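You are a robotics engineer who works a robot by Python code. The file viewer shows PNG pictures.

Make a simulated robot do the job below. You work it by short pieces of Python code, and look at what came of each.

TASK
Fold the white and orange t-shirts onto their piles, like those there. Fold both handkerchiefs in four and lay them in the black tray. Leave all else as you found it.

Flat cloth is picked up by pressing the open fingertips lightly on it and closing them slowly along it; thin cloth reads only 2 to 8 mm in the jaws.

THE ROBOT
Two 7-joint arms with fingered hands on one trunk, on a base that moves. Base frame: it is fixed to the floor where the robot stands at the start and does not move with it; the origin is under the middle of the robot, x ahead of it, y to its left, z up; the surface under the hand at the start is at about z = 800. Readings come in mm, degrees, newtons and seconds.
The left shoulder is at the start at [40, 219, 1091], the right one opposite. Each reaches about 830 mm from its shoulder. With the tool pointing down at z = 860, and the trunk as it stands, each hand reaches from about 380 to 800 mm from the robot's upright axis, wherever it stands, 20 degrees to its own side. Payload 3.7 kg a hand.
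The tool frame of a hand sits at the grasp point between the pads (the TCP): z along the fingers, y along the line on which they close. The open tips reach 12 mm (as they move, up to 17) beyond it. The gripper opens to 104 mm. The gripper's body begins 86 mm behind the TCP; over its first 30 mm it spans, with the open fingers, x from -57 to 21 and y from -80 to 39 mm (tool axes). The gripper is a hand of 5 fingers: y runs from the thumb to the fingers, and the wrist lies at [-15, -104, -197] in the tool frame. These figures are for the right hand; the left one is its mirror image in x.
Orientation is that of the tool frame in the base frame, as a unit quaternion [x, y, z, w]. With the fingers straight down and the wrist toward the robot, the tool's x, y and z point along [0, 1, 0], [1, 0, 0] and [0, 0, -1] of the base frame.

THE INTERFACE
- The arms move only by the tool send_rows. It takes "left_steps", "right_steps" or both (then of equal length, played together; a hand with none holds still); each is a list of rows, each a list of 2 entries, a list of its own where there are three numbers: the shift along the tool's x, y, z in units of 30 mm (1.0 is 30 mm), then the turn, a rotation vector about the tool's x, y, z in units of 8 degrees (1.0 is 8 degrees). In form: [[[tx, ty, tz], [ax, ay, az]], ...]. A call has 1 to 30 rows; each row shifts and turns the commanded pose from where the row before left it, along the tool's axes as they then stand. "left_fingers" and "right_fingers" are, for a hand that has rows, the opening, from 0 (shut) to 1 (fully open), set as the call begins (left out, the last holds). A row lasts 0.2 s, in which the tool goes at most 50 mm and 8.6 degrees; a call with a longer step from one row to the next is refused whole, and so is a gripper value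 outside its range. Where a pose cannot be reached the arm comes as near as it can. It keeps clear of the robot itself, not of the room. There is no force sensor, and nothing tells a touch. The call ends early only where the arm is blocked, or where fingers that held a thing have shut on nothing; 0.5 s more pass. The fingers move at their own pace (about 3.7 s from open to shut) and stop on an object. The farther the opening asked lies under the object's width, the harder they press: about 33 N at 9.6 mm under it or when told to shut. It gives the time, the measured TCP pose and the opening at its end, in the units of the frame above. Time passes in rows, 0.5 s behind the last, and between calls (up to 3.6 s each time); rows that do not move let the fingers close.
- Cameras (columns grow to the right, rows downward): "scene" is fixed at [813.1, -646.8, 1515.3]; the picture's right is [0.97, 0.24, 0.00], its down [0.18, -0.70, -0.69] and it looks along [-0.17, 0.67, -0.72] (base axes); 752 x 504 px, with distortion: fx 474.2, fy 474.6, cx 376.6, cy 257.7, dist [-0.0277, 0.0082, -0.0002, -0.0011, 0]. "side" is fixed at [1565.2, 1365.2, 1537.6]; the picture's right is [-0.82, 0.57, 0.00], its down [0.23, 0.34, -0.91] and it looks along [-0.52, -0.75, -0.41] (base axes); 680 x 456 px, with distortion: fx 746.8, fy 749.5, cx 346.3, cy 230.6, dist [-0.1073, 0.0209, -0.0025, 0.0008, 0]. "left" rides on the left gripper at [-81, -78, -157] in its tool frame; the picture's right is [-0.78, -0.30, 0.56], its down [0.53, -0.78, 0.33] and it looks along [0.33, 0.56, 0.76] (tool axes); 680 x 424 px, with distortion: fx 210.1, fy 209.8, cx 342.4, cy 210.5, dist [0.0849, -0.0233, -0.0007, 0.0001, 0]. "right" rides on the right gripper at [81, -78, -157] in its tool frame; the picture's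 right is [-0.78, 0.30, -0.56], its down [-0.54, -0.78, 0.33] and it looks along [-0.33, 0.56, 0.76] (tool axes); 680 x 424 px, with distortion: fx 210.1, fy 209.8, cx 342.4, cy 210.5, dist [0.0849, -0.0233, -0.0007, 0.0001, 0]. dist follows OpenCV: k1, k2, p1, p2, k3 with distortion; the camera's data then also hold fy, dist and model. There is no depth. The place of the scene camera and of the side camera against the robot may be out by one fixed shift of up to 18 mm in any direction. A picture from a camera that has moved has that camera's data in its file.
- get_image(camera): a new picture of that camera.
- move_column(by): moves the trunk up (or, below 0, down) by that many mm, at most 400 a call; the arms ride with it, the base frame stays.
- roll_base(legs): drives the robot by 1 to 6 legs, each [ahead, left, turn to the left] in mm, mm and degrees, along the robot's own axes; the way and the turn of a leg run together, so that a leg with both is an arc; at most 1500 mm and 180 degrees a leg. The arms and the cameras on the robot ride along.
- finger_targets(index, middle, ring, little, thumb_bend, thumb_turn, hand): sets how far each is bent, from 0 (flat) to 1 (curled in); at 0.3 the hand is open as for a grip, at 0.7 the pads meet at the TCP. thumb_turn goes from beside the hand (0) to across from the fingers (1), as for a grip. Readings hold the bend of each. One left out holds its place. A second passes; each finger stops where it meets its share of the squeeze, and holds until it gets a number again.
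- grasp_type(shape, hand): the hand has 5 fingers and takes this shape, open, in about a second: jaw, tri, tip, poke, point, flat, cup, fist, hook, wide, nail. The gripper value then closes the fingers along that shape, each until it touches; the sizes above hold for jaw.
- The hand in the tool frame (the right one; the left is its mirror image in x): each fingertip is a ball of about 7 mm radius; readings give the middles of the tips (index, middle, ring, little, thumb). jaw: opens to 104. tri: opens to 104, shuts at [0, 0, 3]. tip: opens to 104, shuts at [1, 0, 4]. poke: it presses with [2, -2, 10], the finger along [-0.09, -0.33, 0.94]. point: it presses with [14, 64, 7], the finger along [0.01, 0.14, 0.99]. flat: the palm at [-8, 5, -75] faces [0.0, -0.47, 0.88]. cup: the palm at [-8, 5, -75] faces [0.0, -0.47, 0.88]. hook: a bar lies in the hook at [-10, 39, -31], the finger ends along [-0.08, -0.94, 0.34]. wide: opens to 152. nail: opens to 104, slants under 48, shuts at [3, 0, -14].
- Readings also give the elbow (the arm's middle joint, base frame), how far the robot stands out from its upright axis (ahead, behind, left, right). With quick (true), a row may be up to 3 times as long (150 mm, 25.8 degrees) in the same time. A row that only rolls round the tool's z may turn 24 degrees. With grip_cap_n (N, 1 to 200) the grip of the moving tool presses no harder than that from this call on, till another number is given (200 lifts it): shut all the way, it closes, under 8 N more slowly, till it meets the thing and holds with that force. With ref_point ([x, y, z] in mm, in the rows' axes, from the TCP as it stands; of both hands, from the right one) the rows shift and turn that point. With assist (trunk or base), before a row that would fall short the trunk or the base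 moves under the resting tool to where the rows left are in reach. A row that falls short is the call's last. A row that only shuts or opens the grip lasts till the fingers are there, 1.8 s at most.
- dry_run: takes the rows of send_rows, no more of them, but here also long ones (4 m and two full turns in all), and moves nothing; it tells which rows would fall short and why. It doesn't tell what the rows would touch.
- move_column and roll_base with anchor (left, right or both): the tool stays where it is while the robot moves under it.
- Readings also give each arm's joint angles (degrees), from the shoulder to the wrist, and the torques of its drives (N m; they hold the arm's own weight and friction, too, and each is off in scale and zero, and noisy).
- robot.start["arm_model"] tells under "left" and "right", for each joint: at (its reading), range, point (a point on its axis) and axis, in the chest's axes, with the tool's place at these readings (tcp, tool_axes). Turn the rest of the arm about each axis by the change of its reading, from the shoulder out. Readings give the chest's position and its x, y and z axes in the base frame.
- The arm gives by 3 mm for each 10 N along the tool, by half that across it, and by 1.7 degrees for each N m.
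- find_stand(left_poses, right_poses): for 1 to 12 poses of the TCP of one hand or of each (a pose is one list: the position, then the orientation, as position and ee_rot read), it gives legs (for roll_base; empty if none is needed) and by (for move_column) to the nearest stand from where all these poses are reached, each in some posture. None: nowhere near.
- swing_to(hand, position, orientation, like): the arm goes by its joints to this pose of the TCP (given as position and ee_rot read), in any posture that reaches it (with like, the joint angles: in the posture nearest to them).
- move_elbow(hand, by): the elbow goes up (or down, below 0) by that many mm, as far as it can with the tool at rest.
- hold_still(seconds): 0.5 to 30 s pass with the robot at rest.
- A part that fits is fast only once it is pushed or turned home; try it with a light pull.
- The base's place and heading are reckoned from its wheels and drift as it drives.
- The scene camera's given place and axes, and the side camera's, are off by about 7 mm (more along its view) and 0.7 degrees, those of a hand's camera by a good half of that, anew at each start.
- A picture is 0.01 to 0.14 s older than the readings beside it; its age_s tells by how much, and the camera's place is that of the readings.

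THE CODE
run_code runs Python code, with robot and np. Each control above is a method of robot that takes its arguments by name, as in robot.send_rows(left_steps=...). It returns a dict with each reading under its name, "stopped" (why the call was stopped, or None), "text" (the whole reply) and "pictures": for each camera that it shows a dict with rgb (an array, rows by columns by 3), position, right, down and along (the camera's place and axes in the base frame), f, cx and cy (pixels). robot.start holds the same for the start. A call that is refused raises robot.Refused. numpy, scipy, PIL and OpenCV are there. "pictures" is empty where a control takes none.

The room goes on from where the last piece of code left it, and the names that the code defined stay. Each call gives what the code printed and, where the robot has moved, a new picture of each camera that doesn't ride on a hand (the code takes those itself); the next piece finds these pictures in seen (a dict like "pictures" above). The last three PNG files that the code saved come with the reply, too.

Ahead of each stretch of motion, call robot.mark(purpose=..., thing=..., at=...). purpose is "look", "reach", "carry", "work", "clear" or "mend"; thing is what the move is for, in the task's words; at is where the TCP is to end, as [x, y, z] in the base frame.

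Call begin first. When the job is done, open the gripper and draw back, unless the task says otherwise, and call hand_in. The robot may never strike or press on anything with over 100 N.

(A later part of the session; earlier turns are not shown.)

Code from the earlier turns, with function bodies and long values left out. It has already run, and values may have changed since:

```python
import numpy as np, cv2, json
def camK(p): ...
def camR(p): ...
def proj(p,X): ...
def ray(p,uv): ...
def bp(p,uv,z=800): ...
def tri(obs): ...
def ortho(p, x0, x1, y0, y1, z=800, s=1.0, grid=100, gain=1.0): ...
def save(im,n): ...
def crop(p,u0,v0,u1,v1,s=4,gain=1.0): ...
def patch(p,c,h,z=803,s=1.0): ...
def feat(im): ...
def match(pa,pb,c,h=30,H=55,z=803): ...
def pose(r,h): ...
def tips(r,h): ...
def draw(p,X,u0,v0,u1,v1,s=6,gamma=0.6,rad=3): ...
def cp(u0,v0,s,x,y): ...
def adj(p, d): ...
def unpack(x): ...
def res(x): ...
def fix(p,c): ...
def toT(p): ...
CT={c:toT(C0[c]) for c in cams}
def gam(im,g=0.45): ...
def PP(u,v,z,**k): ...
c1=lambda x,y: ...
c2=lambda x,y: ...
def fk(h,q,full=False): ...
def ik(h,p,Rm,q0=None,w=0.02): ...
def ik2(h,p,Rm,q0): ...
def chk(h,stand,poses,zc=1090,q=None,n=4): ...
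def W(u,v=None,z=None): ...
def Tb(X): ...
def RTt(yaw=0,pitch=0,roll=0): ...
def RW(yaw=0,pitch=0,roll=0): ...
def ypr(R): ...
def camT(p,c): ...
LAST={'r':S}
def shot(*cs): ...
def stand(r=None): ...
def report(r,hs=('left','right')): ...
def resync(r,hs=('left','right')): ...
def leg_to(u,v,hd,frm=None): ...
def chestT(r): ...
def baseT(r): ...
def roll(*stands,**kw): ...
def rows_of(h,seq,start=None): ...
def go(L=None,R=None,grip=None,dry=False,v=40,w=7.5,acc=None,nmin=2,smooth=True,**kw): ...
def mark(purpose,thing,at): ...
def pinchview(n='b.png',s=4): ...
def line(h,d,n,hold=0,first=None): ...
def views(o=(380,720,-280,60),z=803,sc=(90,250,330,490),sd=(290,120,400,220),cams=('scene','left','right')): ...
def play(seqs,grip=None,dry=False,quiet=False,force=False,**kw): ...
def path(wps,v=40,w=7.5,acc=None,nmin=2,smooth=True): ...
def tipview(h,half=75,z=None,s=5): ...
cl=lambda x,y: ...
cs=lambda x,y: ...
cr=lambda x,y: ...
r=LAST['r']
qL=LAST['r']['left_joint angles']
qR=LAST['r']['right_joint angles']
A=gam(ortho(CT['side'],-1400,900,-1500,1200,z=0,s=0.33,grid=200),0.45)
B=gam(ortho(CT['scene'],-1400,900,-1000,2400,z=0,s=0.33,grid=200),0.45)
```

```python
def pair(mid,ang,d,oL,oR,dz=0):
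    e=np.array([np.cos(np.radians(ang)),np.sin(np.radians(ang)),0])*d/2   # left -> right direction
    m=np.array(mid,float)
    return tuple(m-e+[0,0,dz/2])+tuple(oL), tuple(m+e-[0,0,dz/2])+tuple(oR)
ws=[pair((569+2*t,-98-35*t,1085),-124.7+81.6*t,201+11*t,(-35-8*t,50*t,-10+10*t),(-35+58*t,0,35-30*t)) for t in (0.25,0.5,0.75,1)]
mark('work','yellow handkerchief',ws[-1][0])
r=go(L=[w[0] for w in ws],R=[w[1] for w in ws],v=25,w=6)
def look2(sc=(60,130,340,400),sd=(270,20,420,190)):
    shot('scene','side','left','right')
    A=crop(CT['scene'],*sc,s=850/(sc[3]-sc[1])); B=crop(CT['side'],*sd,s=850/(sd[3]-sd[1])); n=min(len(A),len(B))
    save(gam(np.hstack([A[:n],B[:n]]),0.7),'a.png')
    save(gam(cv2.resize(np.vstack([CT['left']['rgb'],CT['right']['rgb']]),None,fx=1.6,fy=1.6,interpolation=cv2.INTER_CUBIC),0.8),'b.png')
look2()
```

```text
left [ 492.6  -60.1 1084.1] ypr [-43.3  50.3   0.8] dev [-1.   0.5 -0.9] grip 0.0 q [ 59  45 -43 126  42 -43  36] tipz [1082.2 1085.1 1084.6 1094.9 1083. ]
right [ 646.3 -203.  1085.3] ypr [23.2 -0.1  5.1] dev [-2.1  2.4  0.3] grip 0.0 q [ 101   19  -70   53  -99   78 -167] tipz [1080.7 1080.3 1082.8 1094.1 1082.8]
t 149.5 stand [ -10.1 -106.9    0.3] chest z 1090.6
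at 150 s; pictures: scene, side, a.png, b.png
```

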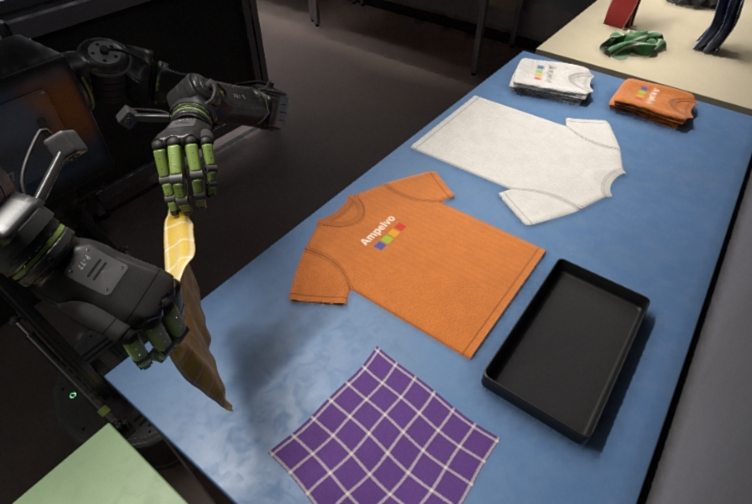

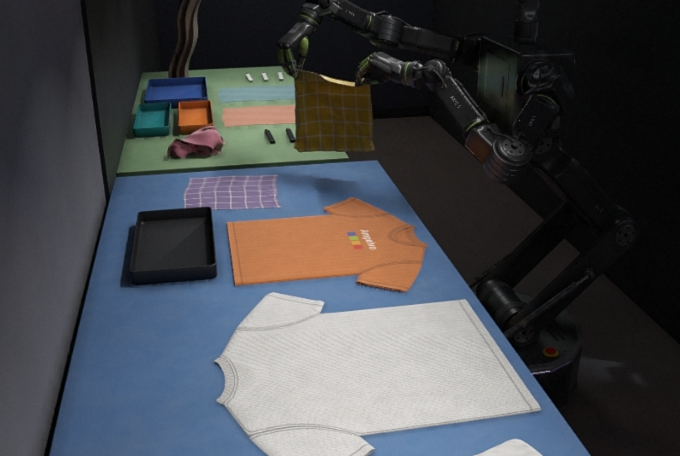

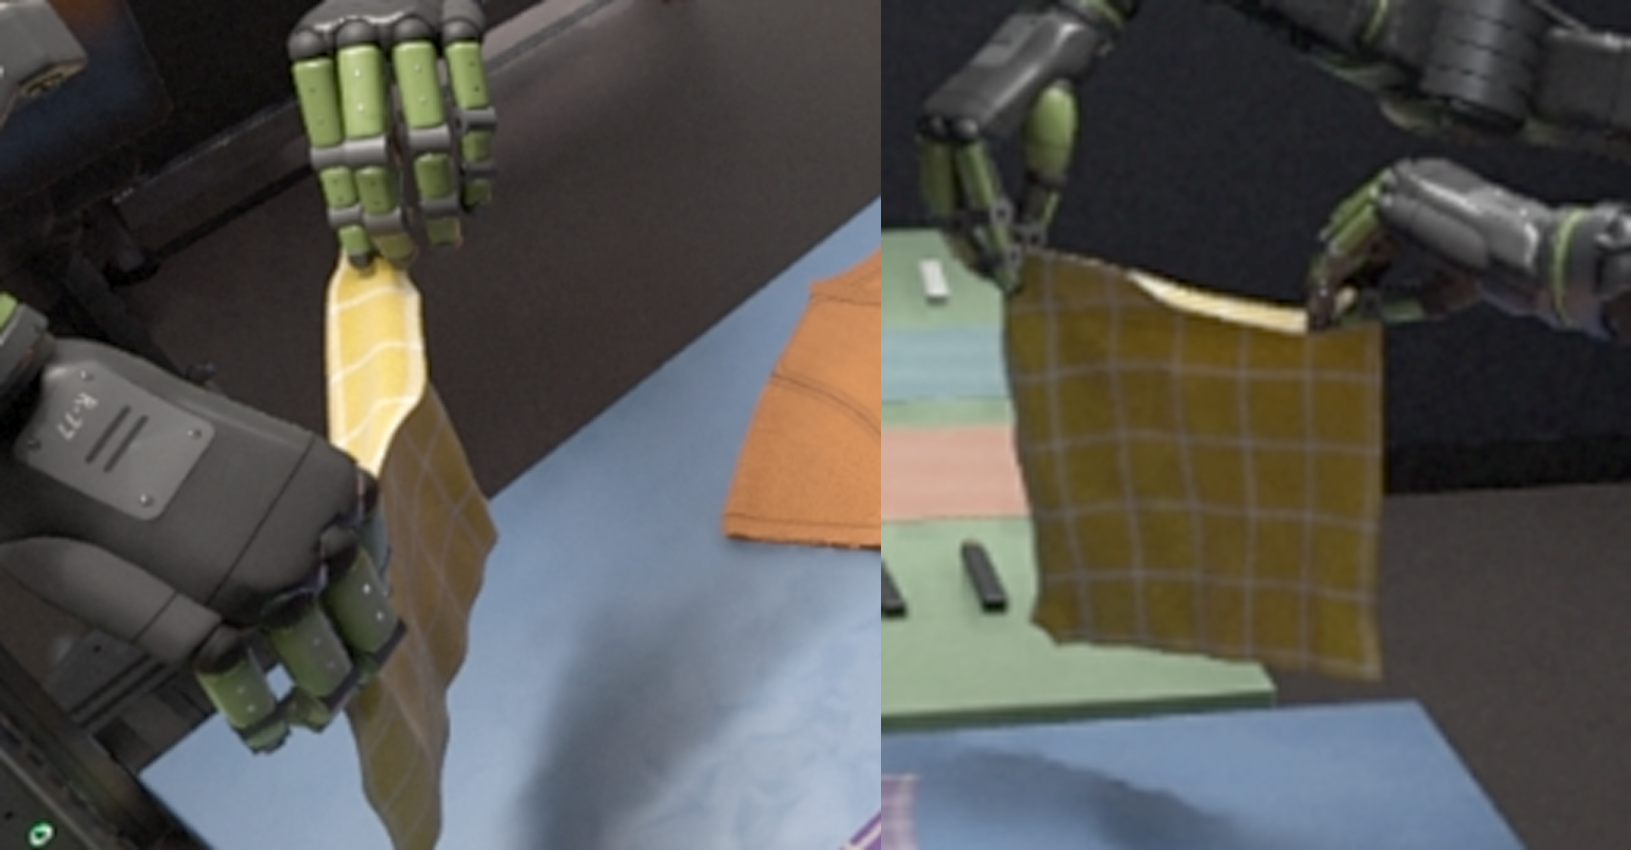

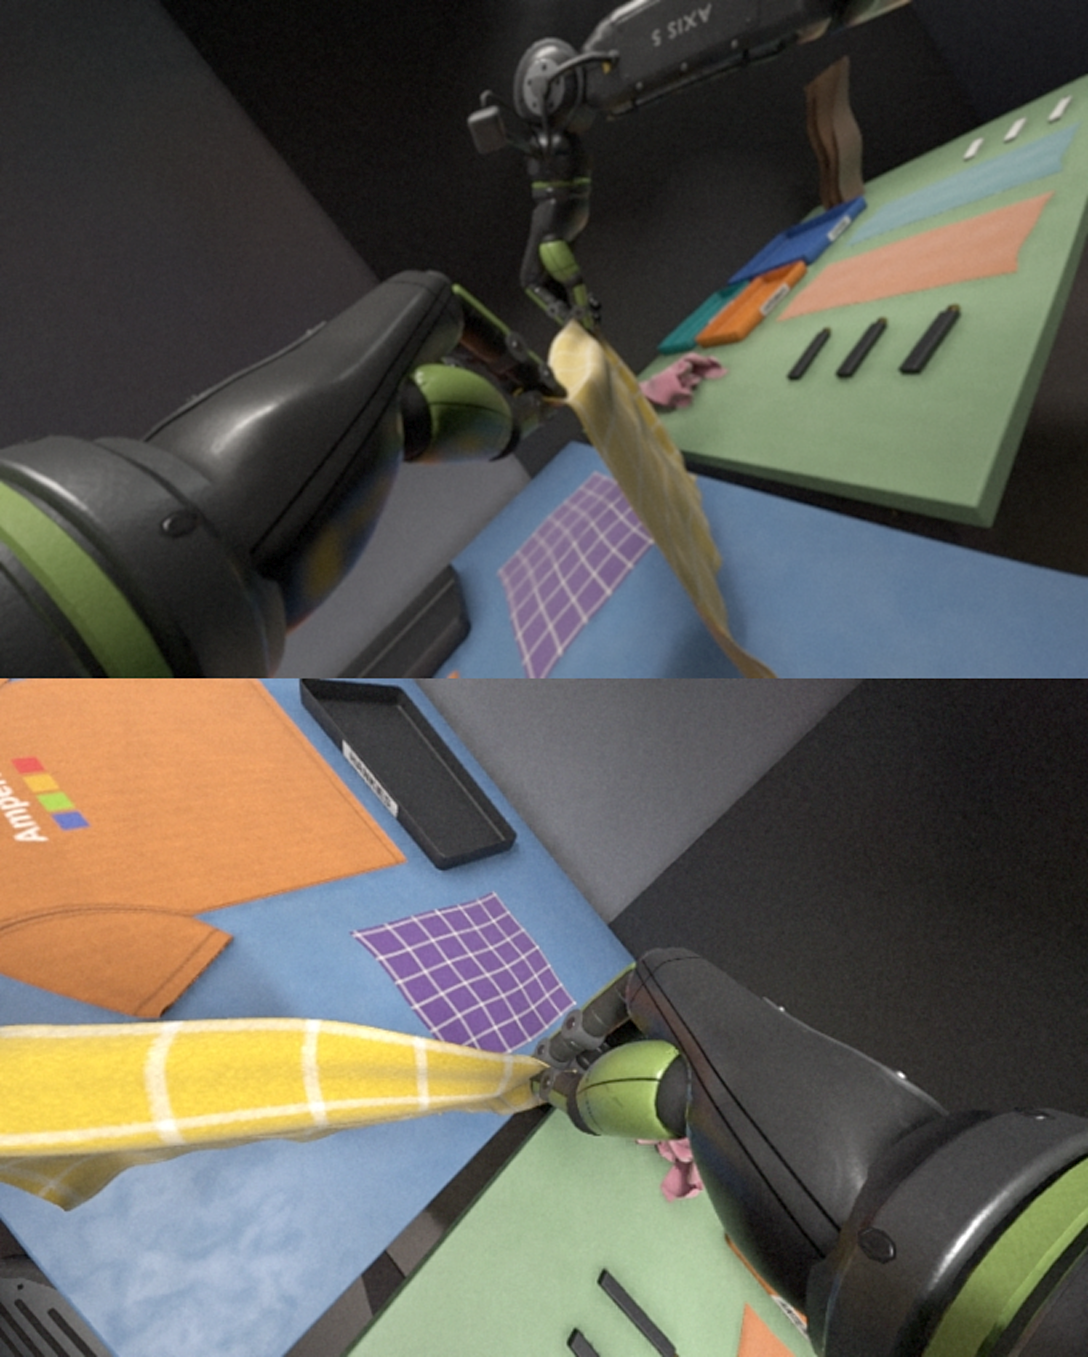

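```python
print('near',tri([(CT['side'],cp(270,20,5,500,678)),(CT['scene'],cp(60,130,850/270,497,538)),(CT['right'],(66/1.6-.5,(1210-678)/1.6-.5))]))
print('far',tri([(CT['side'],cp(270,20,5,152,625)),(CT['scene'],(232,411))]),tri([(CT['side'],cp(270,20,5,174,645)),(CT['scene'],(232,411))]))
# view on the hanging plane
pl,pr=[Tb(pose(LAST['r'],h)[0]) for h in ('left','right')]
def planeview(cam,pl,pr,off=0,s=2.5,m=60,zr=(790,1130)):
    e=pr-pl; e[2]=0; d=np.linalg.norm(e); e/=d; n=np.array([-e[1],e[0],0])
    a=np.arange(-m,d+m,1/s); z=np.arange(zr[1],zr[0],-1/s)
    Z,Aa=np.meshgrid(z,a,indexing='ij'); X=np.array([pl[0],pl[1],0])+off*n+Aa[...,None]*e+Z[...,None]*[0,0,1]
    uv=proj(cam,X.reshape(-1,3)).reshape(len(z),len(a),2).astype(np.float32)
    im=gam(cv2.remap(cam['rgb'],uv[...,0],uv[...,1],cv2.INTER_CUBIC),0.6)
    for zz in range(int(np.ceil(zr[0]/50)*50),zr[1],50):
        y=int((zr[1]-zz)*s); cv2.line(im,(0,y),(im.shape[1],y),(255,255,255),1); cv2.putText(im,str(zz),(2,y-2),0,0.45,(0,255,255),1)
    for aa in range(-50,int(d+m),50):
        x=int((aa+m)*s); cv2.line(im,(x,0),(x,im.shape[0]),(255,255,255),1); cv2.putText(im,str(aa),(x+2,12),0,0.45,(0,255,255),1)
    for p in (pl,pr): cv2.circle(im,(int((np.dot(p-pl,e)+m)*s),int((zr[1]-p[2])*s)),5,(255,0,0),-1)
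    return im
save(planeview(CT['side'],pl,pr,off=-10),'a.png')
```

```text
near (array([462.02, -63.97, 870.11]), [6.137239845902067, 23.57688749635956, 22.376841108646005])
far (array([ 651.77, -174.18,  878.66]), [10.330177499615335, 10.330177499615335]) (array([ 641.88, -171.44,  865.63]), [12.801371938705344, 12.801371938705527])
at 150 s; pictures: a.png
```

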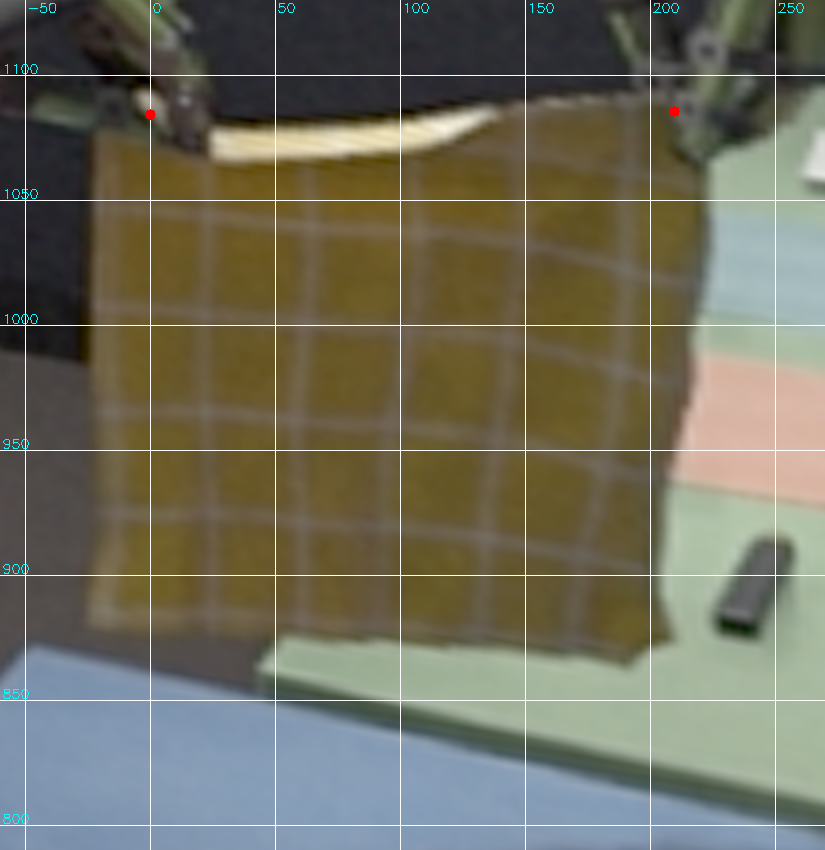

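```python
mark('carry','yellow handkerchief',(400,-40,1085))
r=roll((12,-365,35))
look2(sc=(60,130,340,400),sd=(290,30,440,200))
```

```text
left [ 398.   -48.5 1084.1] ypr [-8.6 50.3  0.5] dev [0. 0. 0.] grip 0.0 q [ 59  45 -44 126  42 -43  35] tipz [1083.4 1085.1 1084.5 1094.8 1083.3]
right [ 606.5  -78.  1085.6] ypr [57.7 -0.1  4.9] dev [0. 0. 0.] grip 0.0 q [ 101   19  -70   53  -99   78 -167] tipz [1081.  1081.2 1083.2 1094.6 1083.1]
t 152.2 stand [  12.9 -372.2   34.9] chest z 1090.5
at 153 s; pictures: scene, side, a.png, b.png
```

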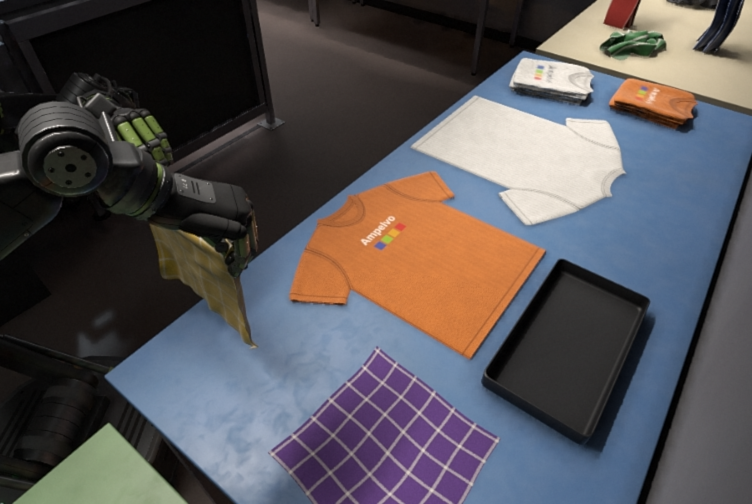

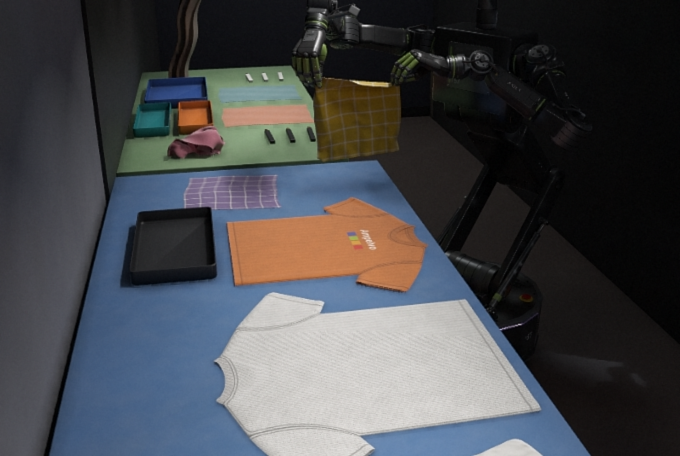

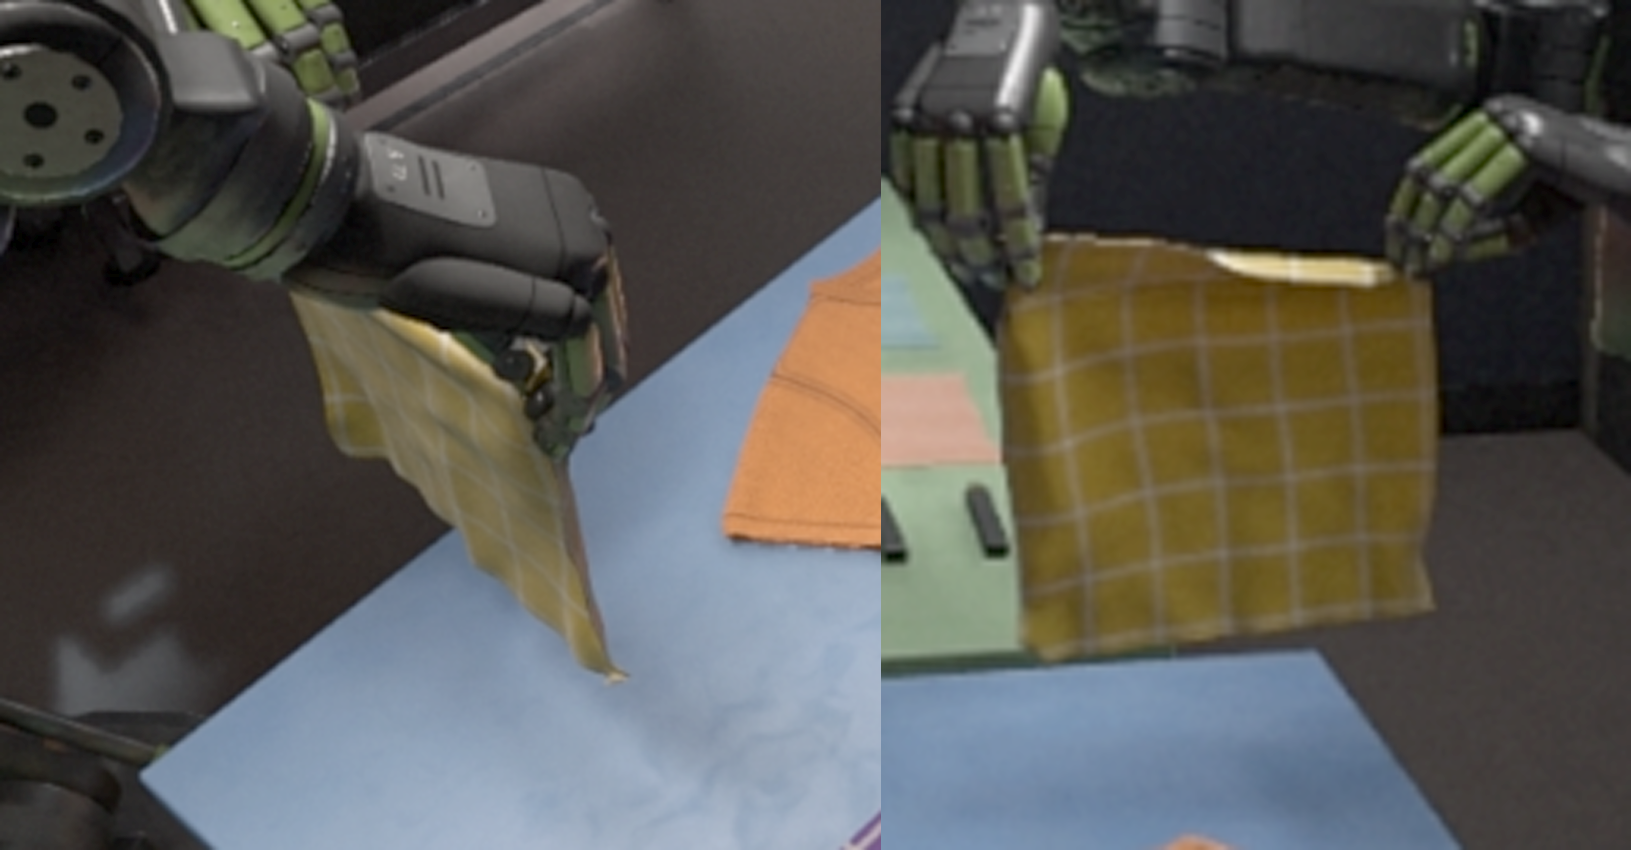

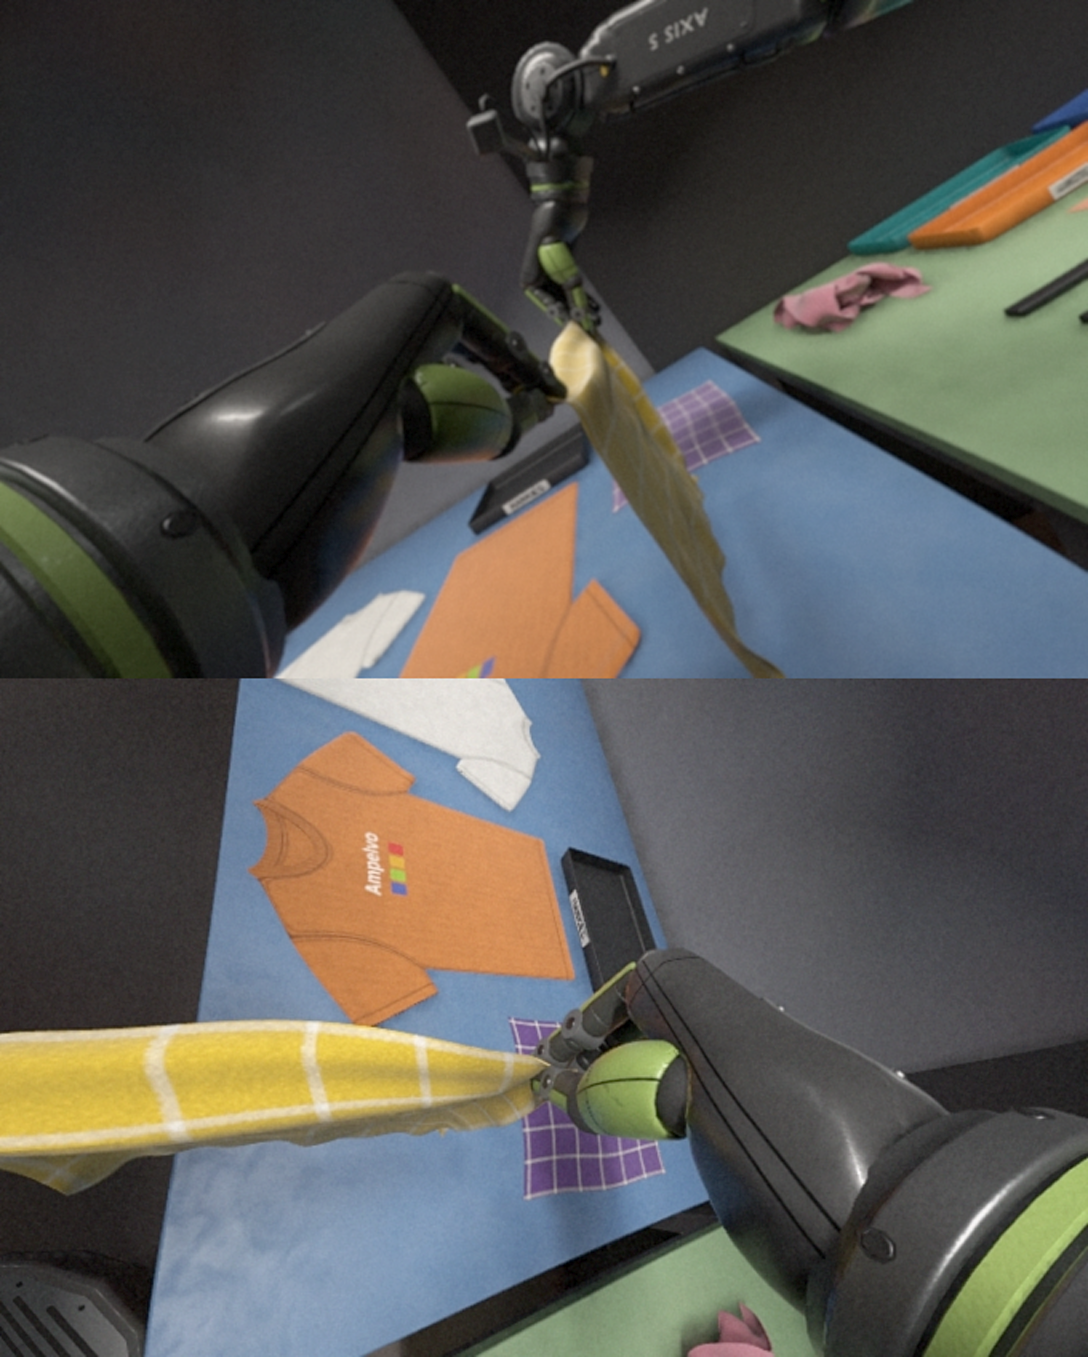

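```python
S=850/270
print('near',tri([(CT['side'],cp(290,30,5,553,609)),(CT['scene'],cp(60,130,S,343,455)),(CT['right'],(70/1.6-.5,(1193-678)/1.6-.5))]))
print('far',tri([(CT['side'],cp(290,30,5,141,640)),(CT['scene'],cp(60,130,S,625,679))]),tri([(CT['side'],cp(290,30,5,168,660)),(CT['scene'],cp(60,130,S,590,670))]))
save(np.hstack([ortho(CT[c],350,1050,-300,400,z=802,s=0.8,grid=100) for c in ('scene','left','right')]),'c.png')
```

```text
near (array([373.38, -75.57, 879.01]), [1.1818739445212478, 7.736739597280575, 8.048110466119484])
far (array([608.94, -74.4 , 874.95]), [1.0094671737935514, 1.0094671737934888]) (array([589.29, -78.13, 863.71]), [3.8242280715873145, 3.824228071587292])
at 153 s; pictures: c.png
```

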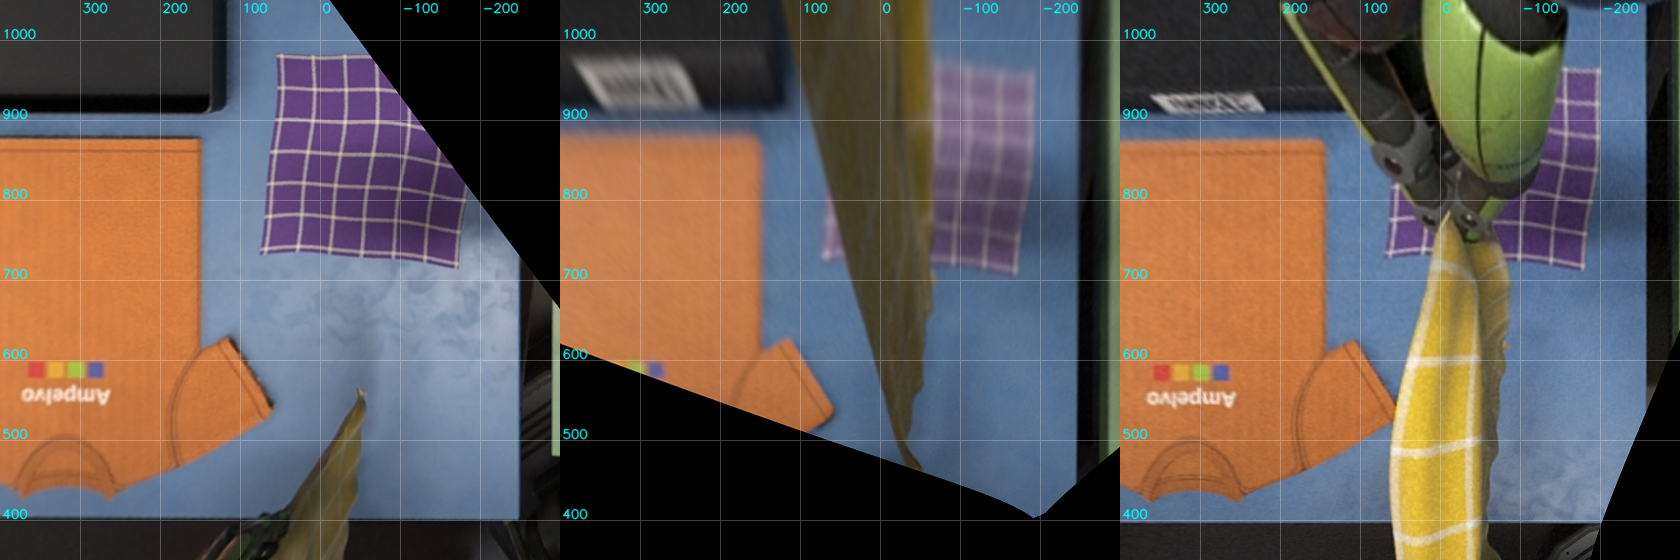

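```python
prof=[(18,22),(8,-8),(-25,-38),(-70,-79),(-110,-118)]
Ls=[(395,-48.5+dv,1006+dz,-5,50,0) for dv,dz in prof]; Rs=[(604,-78+dv,1019+dz,58,0,4) for dv,dz in prof]
mark('work','yellow handkerchief',Ls[-1])
r=go(L=Ls,R=Rs,v=18)
views(o=(330,680,-280,60),sc=(90,250,330,490),sd=(290,100,420,220))
```

```text
left [ 396.6 -161.1  887.6] ypr [-5.5 50.3  0.5] dev [ 1.6 -2.6 -0.4] grip 0.0 q [ 19  26 -49 128  -7 -37  37] tipz [886.9 888.3 888.  898.3 886.8]
right [ 604.8 -190.9  900.8] ypr [57.9 -0.1  4.1] dev [ 0.8 -2.9 -0.2] grip 0.0 q [  80   46  -74   89 -106   62 -159] tipz [896.1 896.5 898.8 910.4 898.3]
t 156.6 stand [  12.9 -372.4   34.9] chest z 1090.6
at 157 s; pictures: scene, side, b.png, a.png, c.png
```

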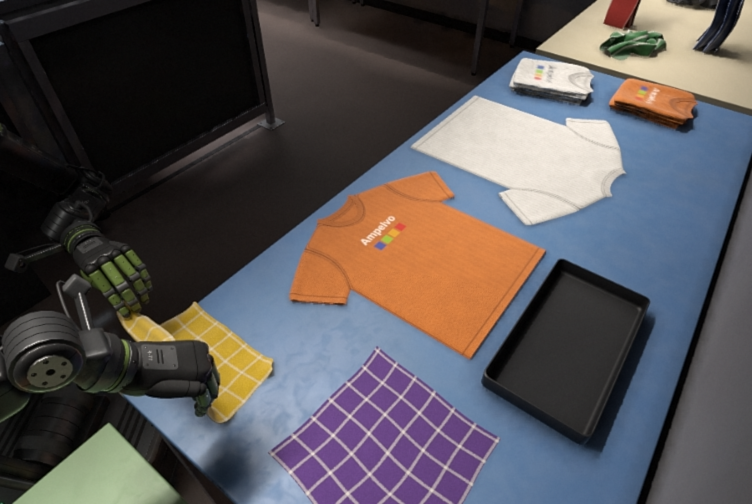

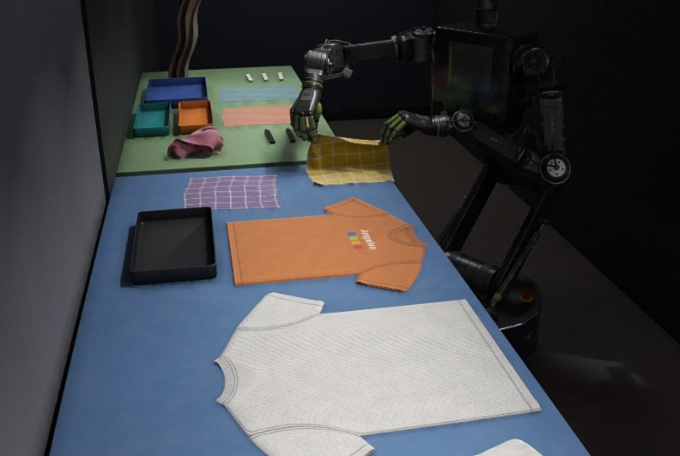

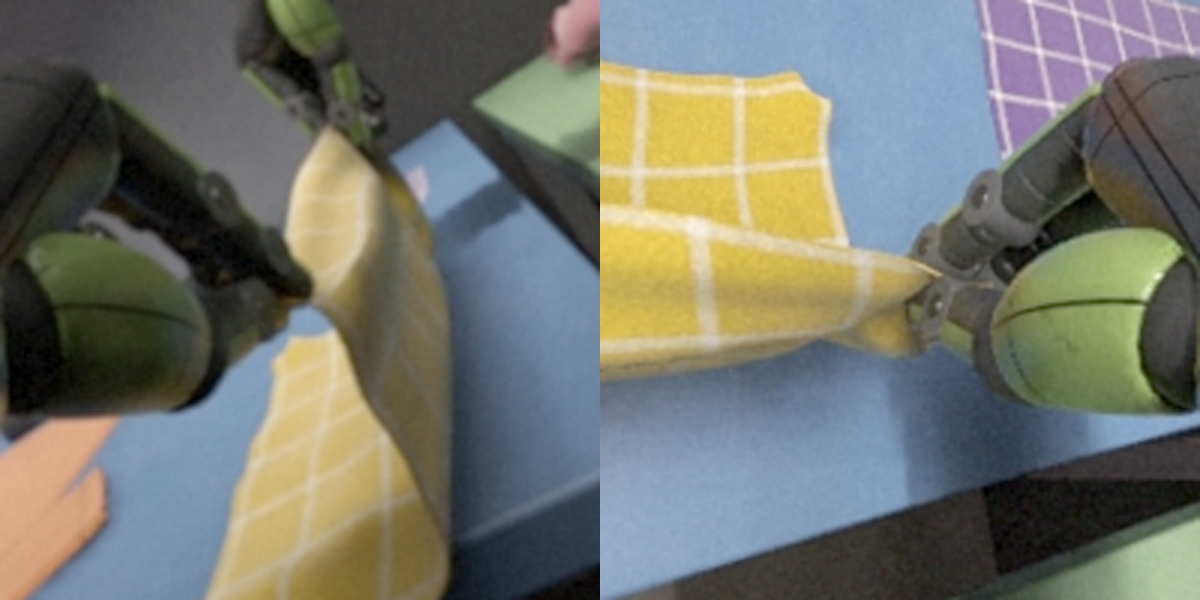

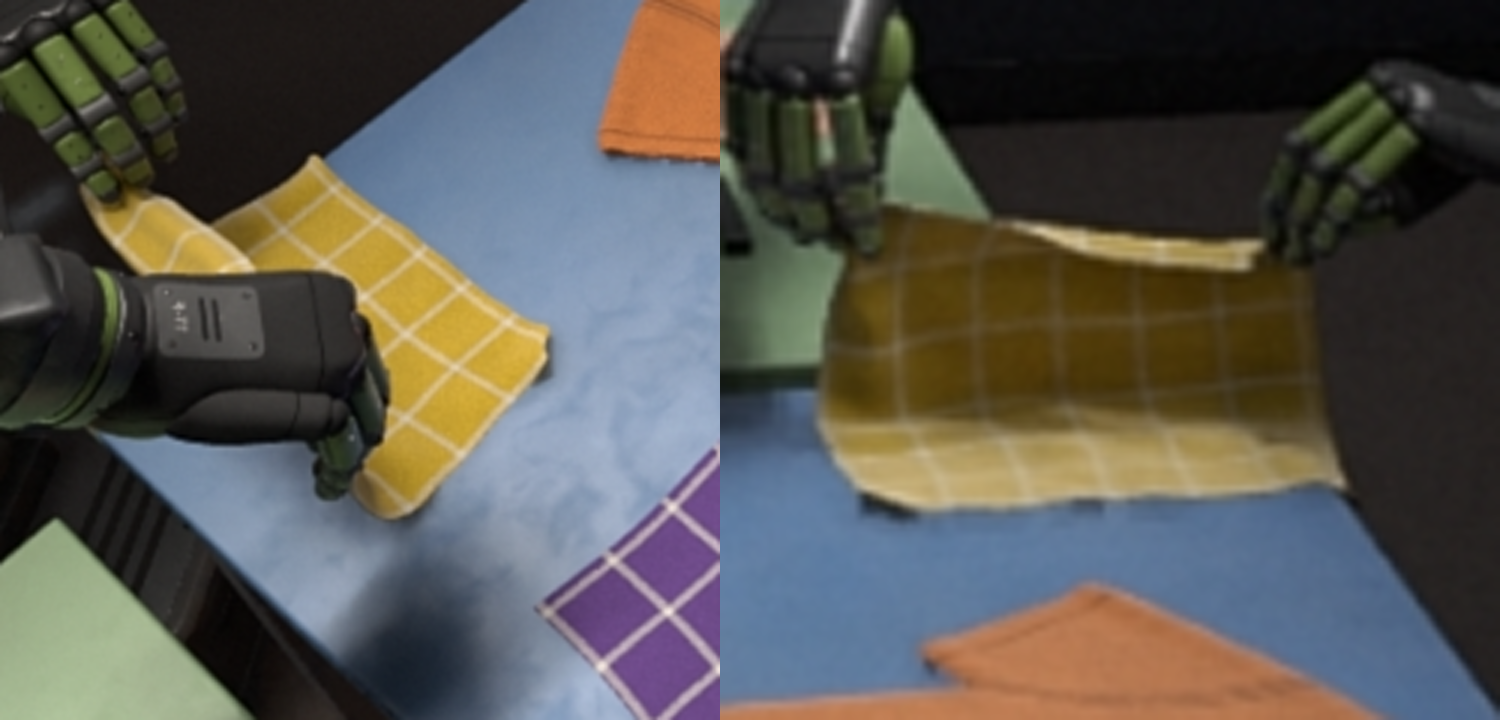

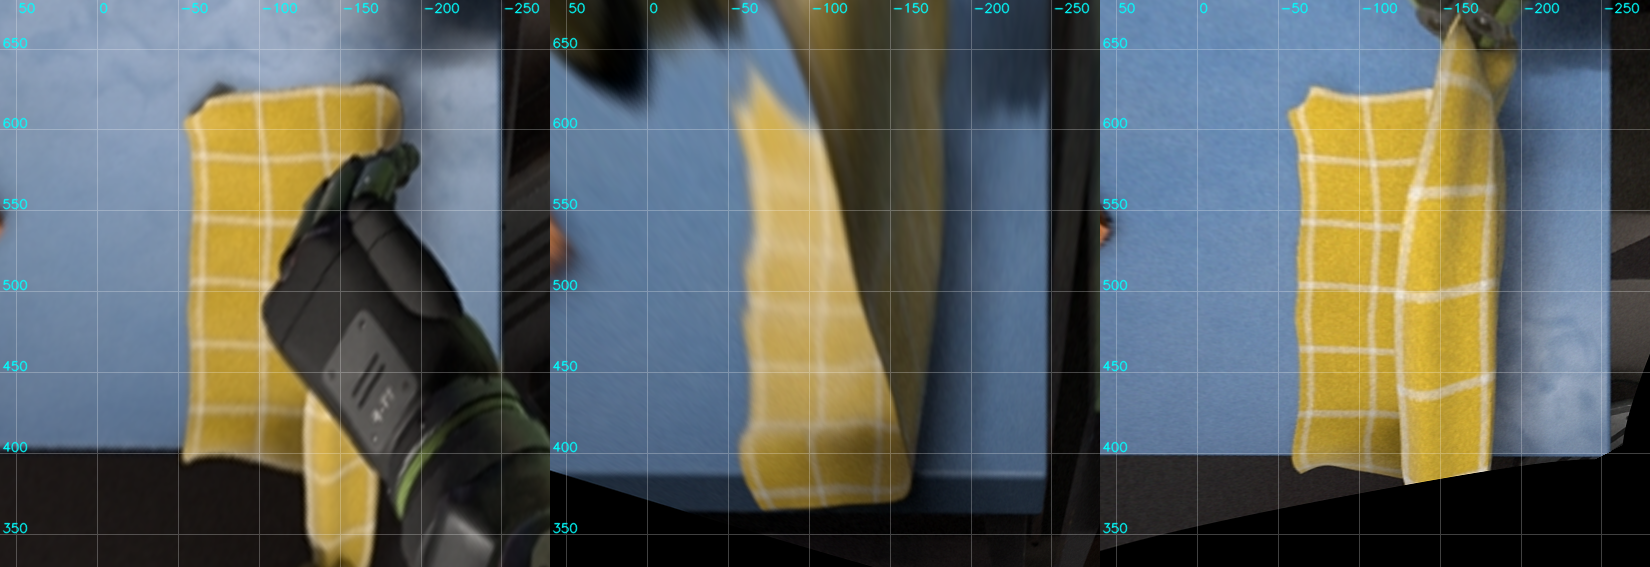

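```python
Ls=[(397,-135,878,-4,50,0),(399,-105,856,-2,50,0),(400,-79,822,0,50,0)]
Rs=[(604,-150,893,59,-4,3),(604,-110,864,60,-9,2),(604,-79,826,61,-14,0)]
mark('work','yellow handkerchief',Ls[-1])
r=go(L=Ls,R=Rs,v=18)
views(o=(330,680,-280,60),sc=(90,250,330,490),sd=(290,100,420,220))
```

```text
left [400.7 -80.4 822.3] ypr [-0.2 49.9  0.1] dev [ 0.7 -1.4  0.3] grip 0.0 q [ 13  30 -42 116  -9 -22  40] tipz [821.6 822.9 822.5 832.8 821.5]
right [604.6 -81.9 826.7] ypr [ 60.8 -14.   -0. ] dev [ 0.6 -2.9  0.7] grip 0.0 q [  90   14 -100   47  -87   59 -172] tipz [820.8 823.4 826.7 838.9 824.3]
t 159.2 stand [  12.9 -372.4   34.9] chest z 1087.2
at 159 s; pictures: scene, side, b.png, a.png, c.png
```

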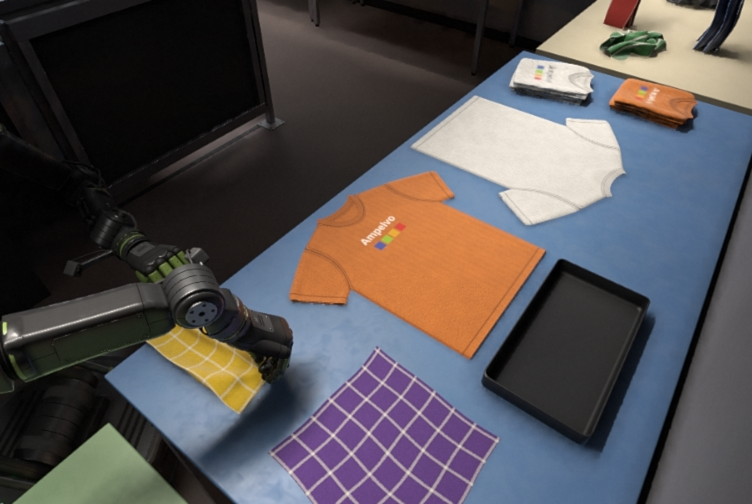

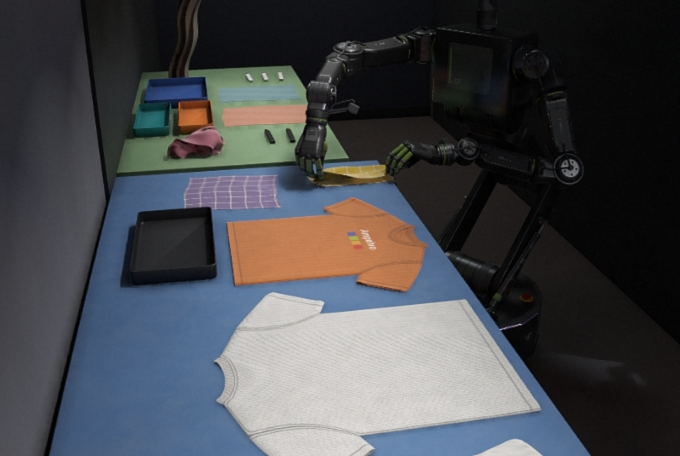

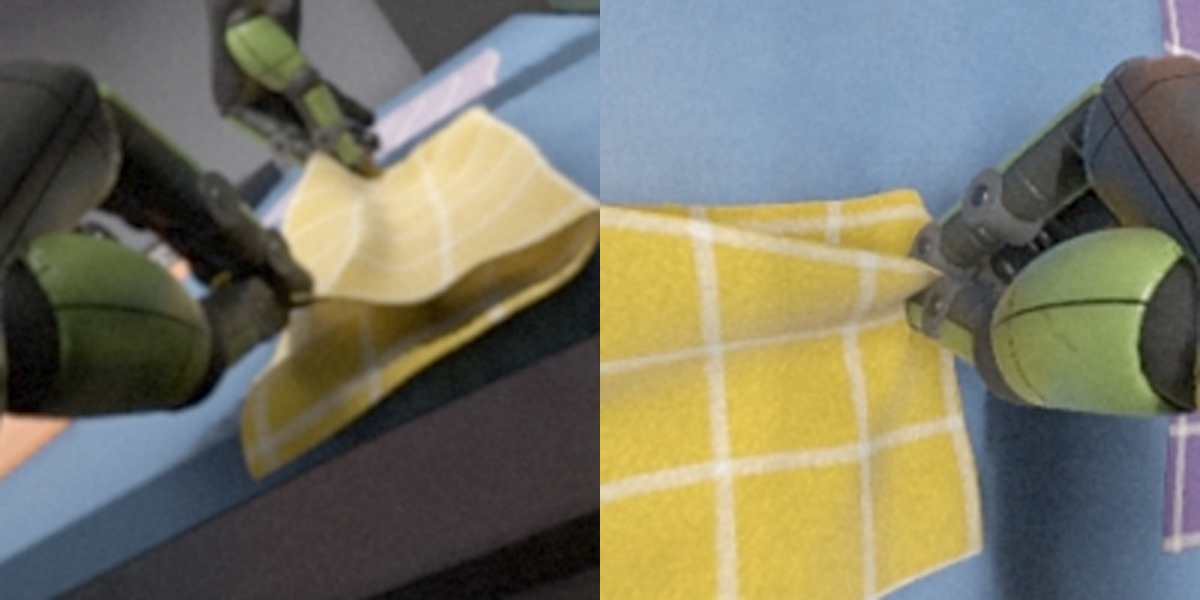

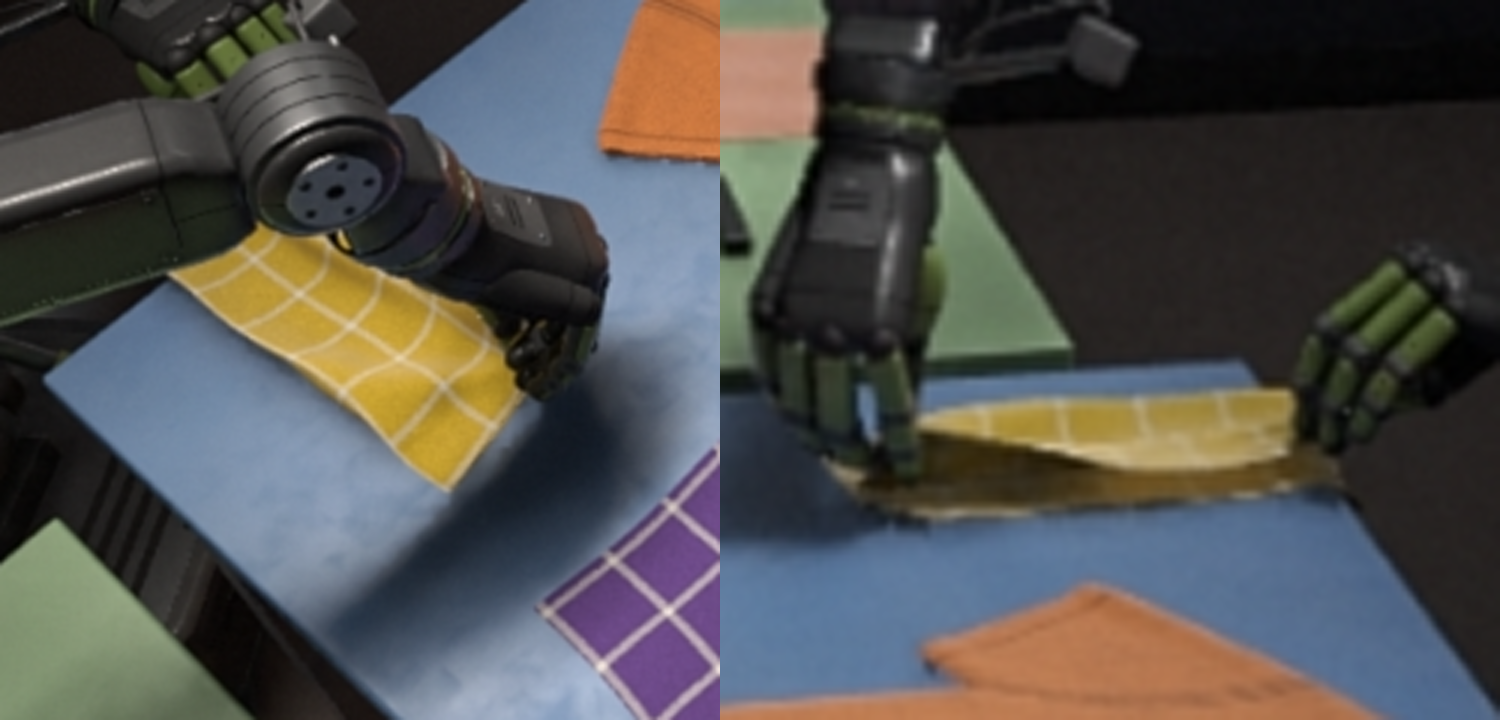

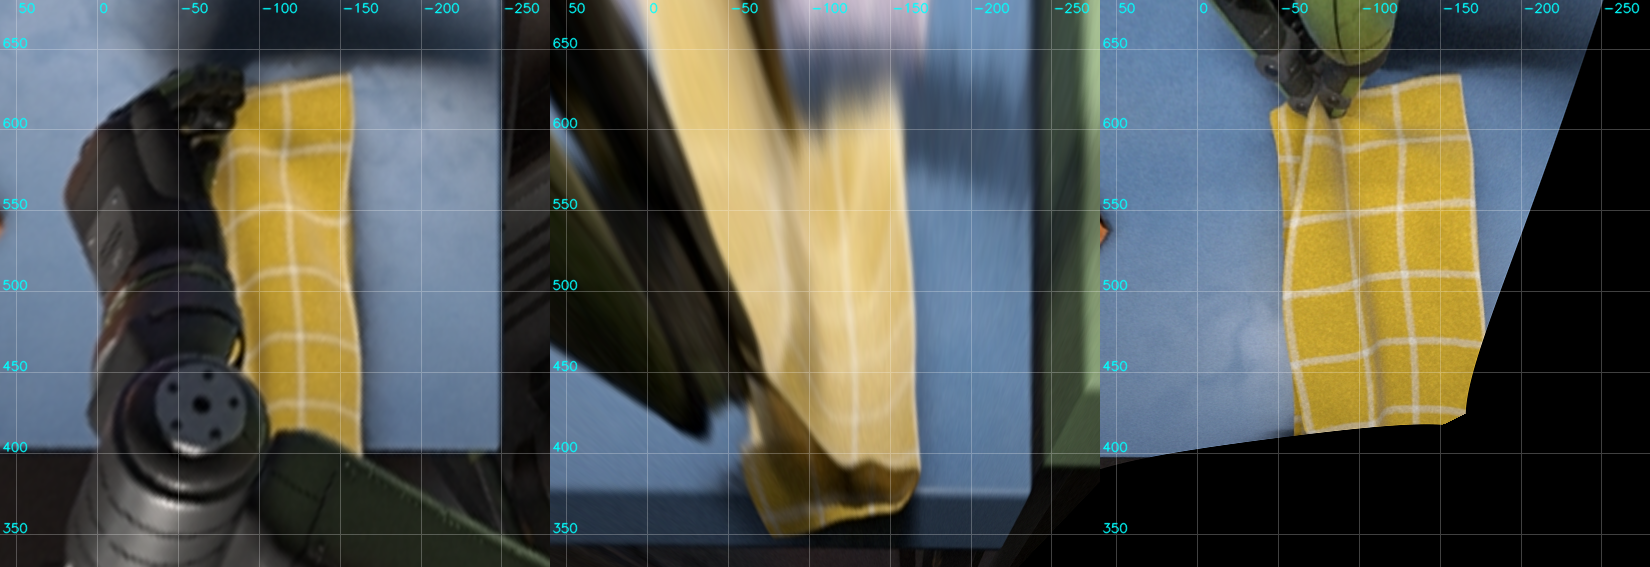

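```python
mark('clear','yellow handkerchief',(350,-45,850))
sL=line('left',(-3,6,0),4,hold=2); sR=line('right',(0,9,-4),4,hold=2)
r=play({'left':sL,'right':sR},grip={'left':26,'right':30},force=True)
r=go(L=[(375,-58,824,0,50,0),(345,-45,850,0,50,0)],R=[(604,-62,860,58,-8,0),(585,-110,940,45,0,0)],v=25)
views(o=(330,680,-280,60),sc=(90,250,330,490),sd=(290,100,420,220))
```

```text
left [397.7 -74.8 822.1] ypr [-0.2 49.9  0.1] dev [ 0.7 -1.8  0.1] grip 25.8 q [ 13  31 -41 116  -9 -21  40] tipz [834.4 834.9 838.2 848.  803.4]
right [604.9 -76.6 823.3] ypr [ 60.2 -13.6  -0.2] dev [ 0.9 -6.6  1.3] grip 31.0 q [  89   13 -100   46  -87   59 -172] tipz [814.1 814.5 817.8 829.1 825.1]
t 160.5 stand [  13.  -372.4   34.9] chest z 1087.4
left [345.4 -46.5 850. ] ypr [-0.3 50.   0.2] dev [ 0.4 -1.5  0. ] grip 25.8 q [  8  42 -35 126  -4 -21  43] tipz [862.3 862.8 866.2 876.  831.2]
right [ 585.1 -116.5  941.2] ypr [44.2  0.5 -0.1] dev [ 0.1 -6.5  1.2] grip 30.7 q [ 105   31 -104   84 -105   59 -129] tipz [937.1 937.6 941.1 953.4 937.3]
t 162.5 stand [  12.9 -372.4   34.9] chest z 1087.6
at 163 s; pictures: scene, side, b.png, a.png, c.png
```

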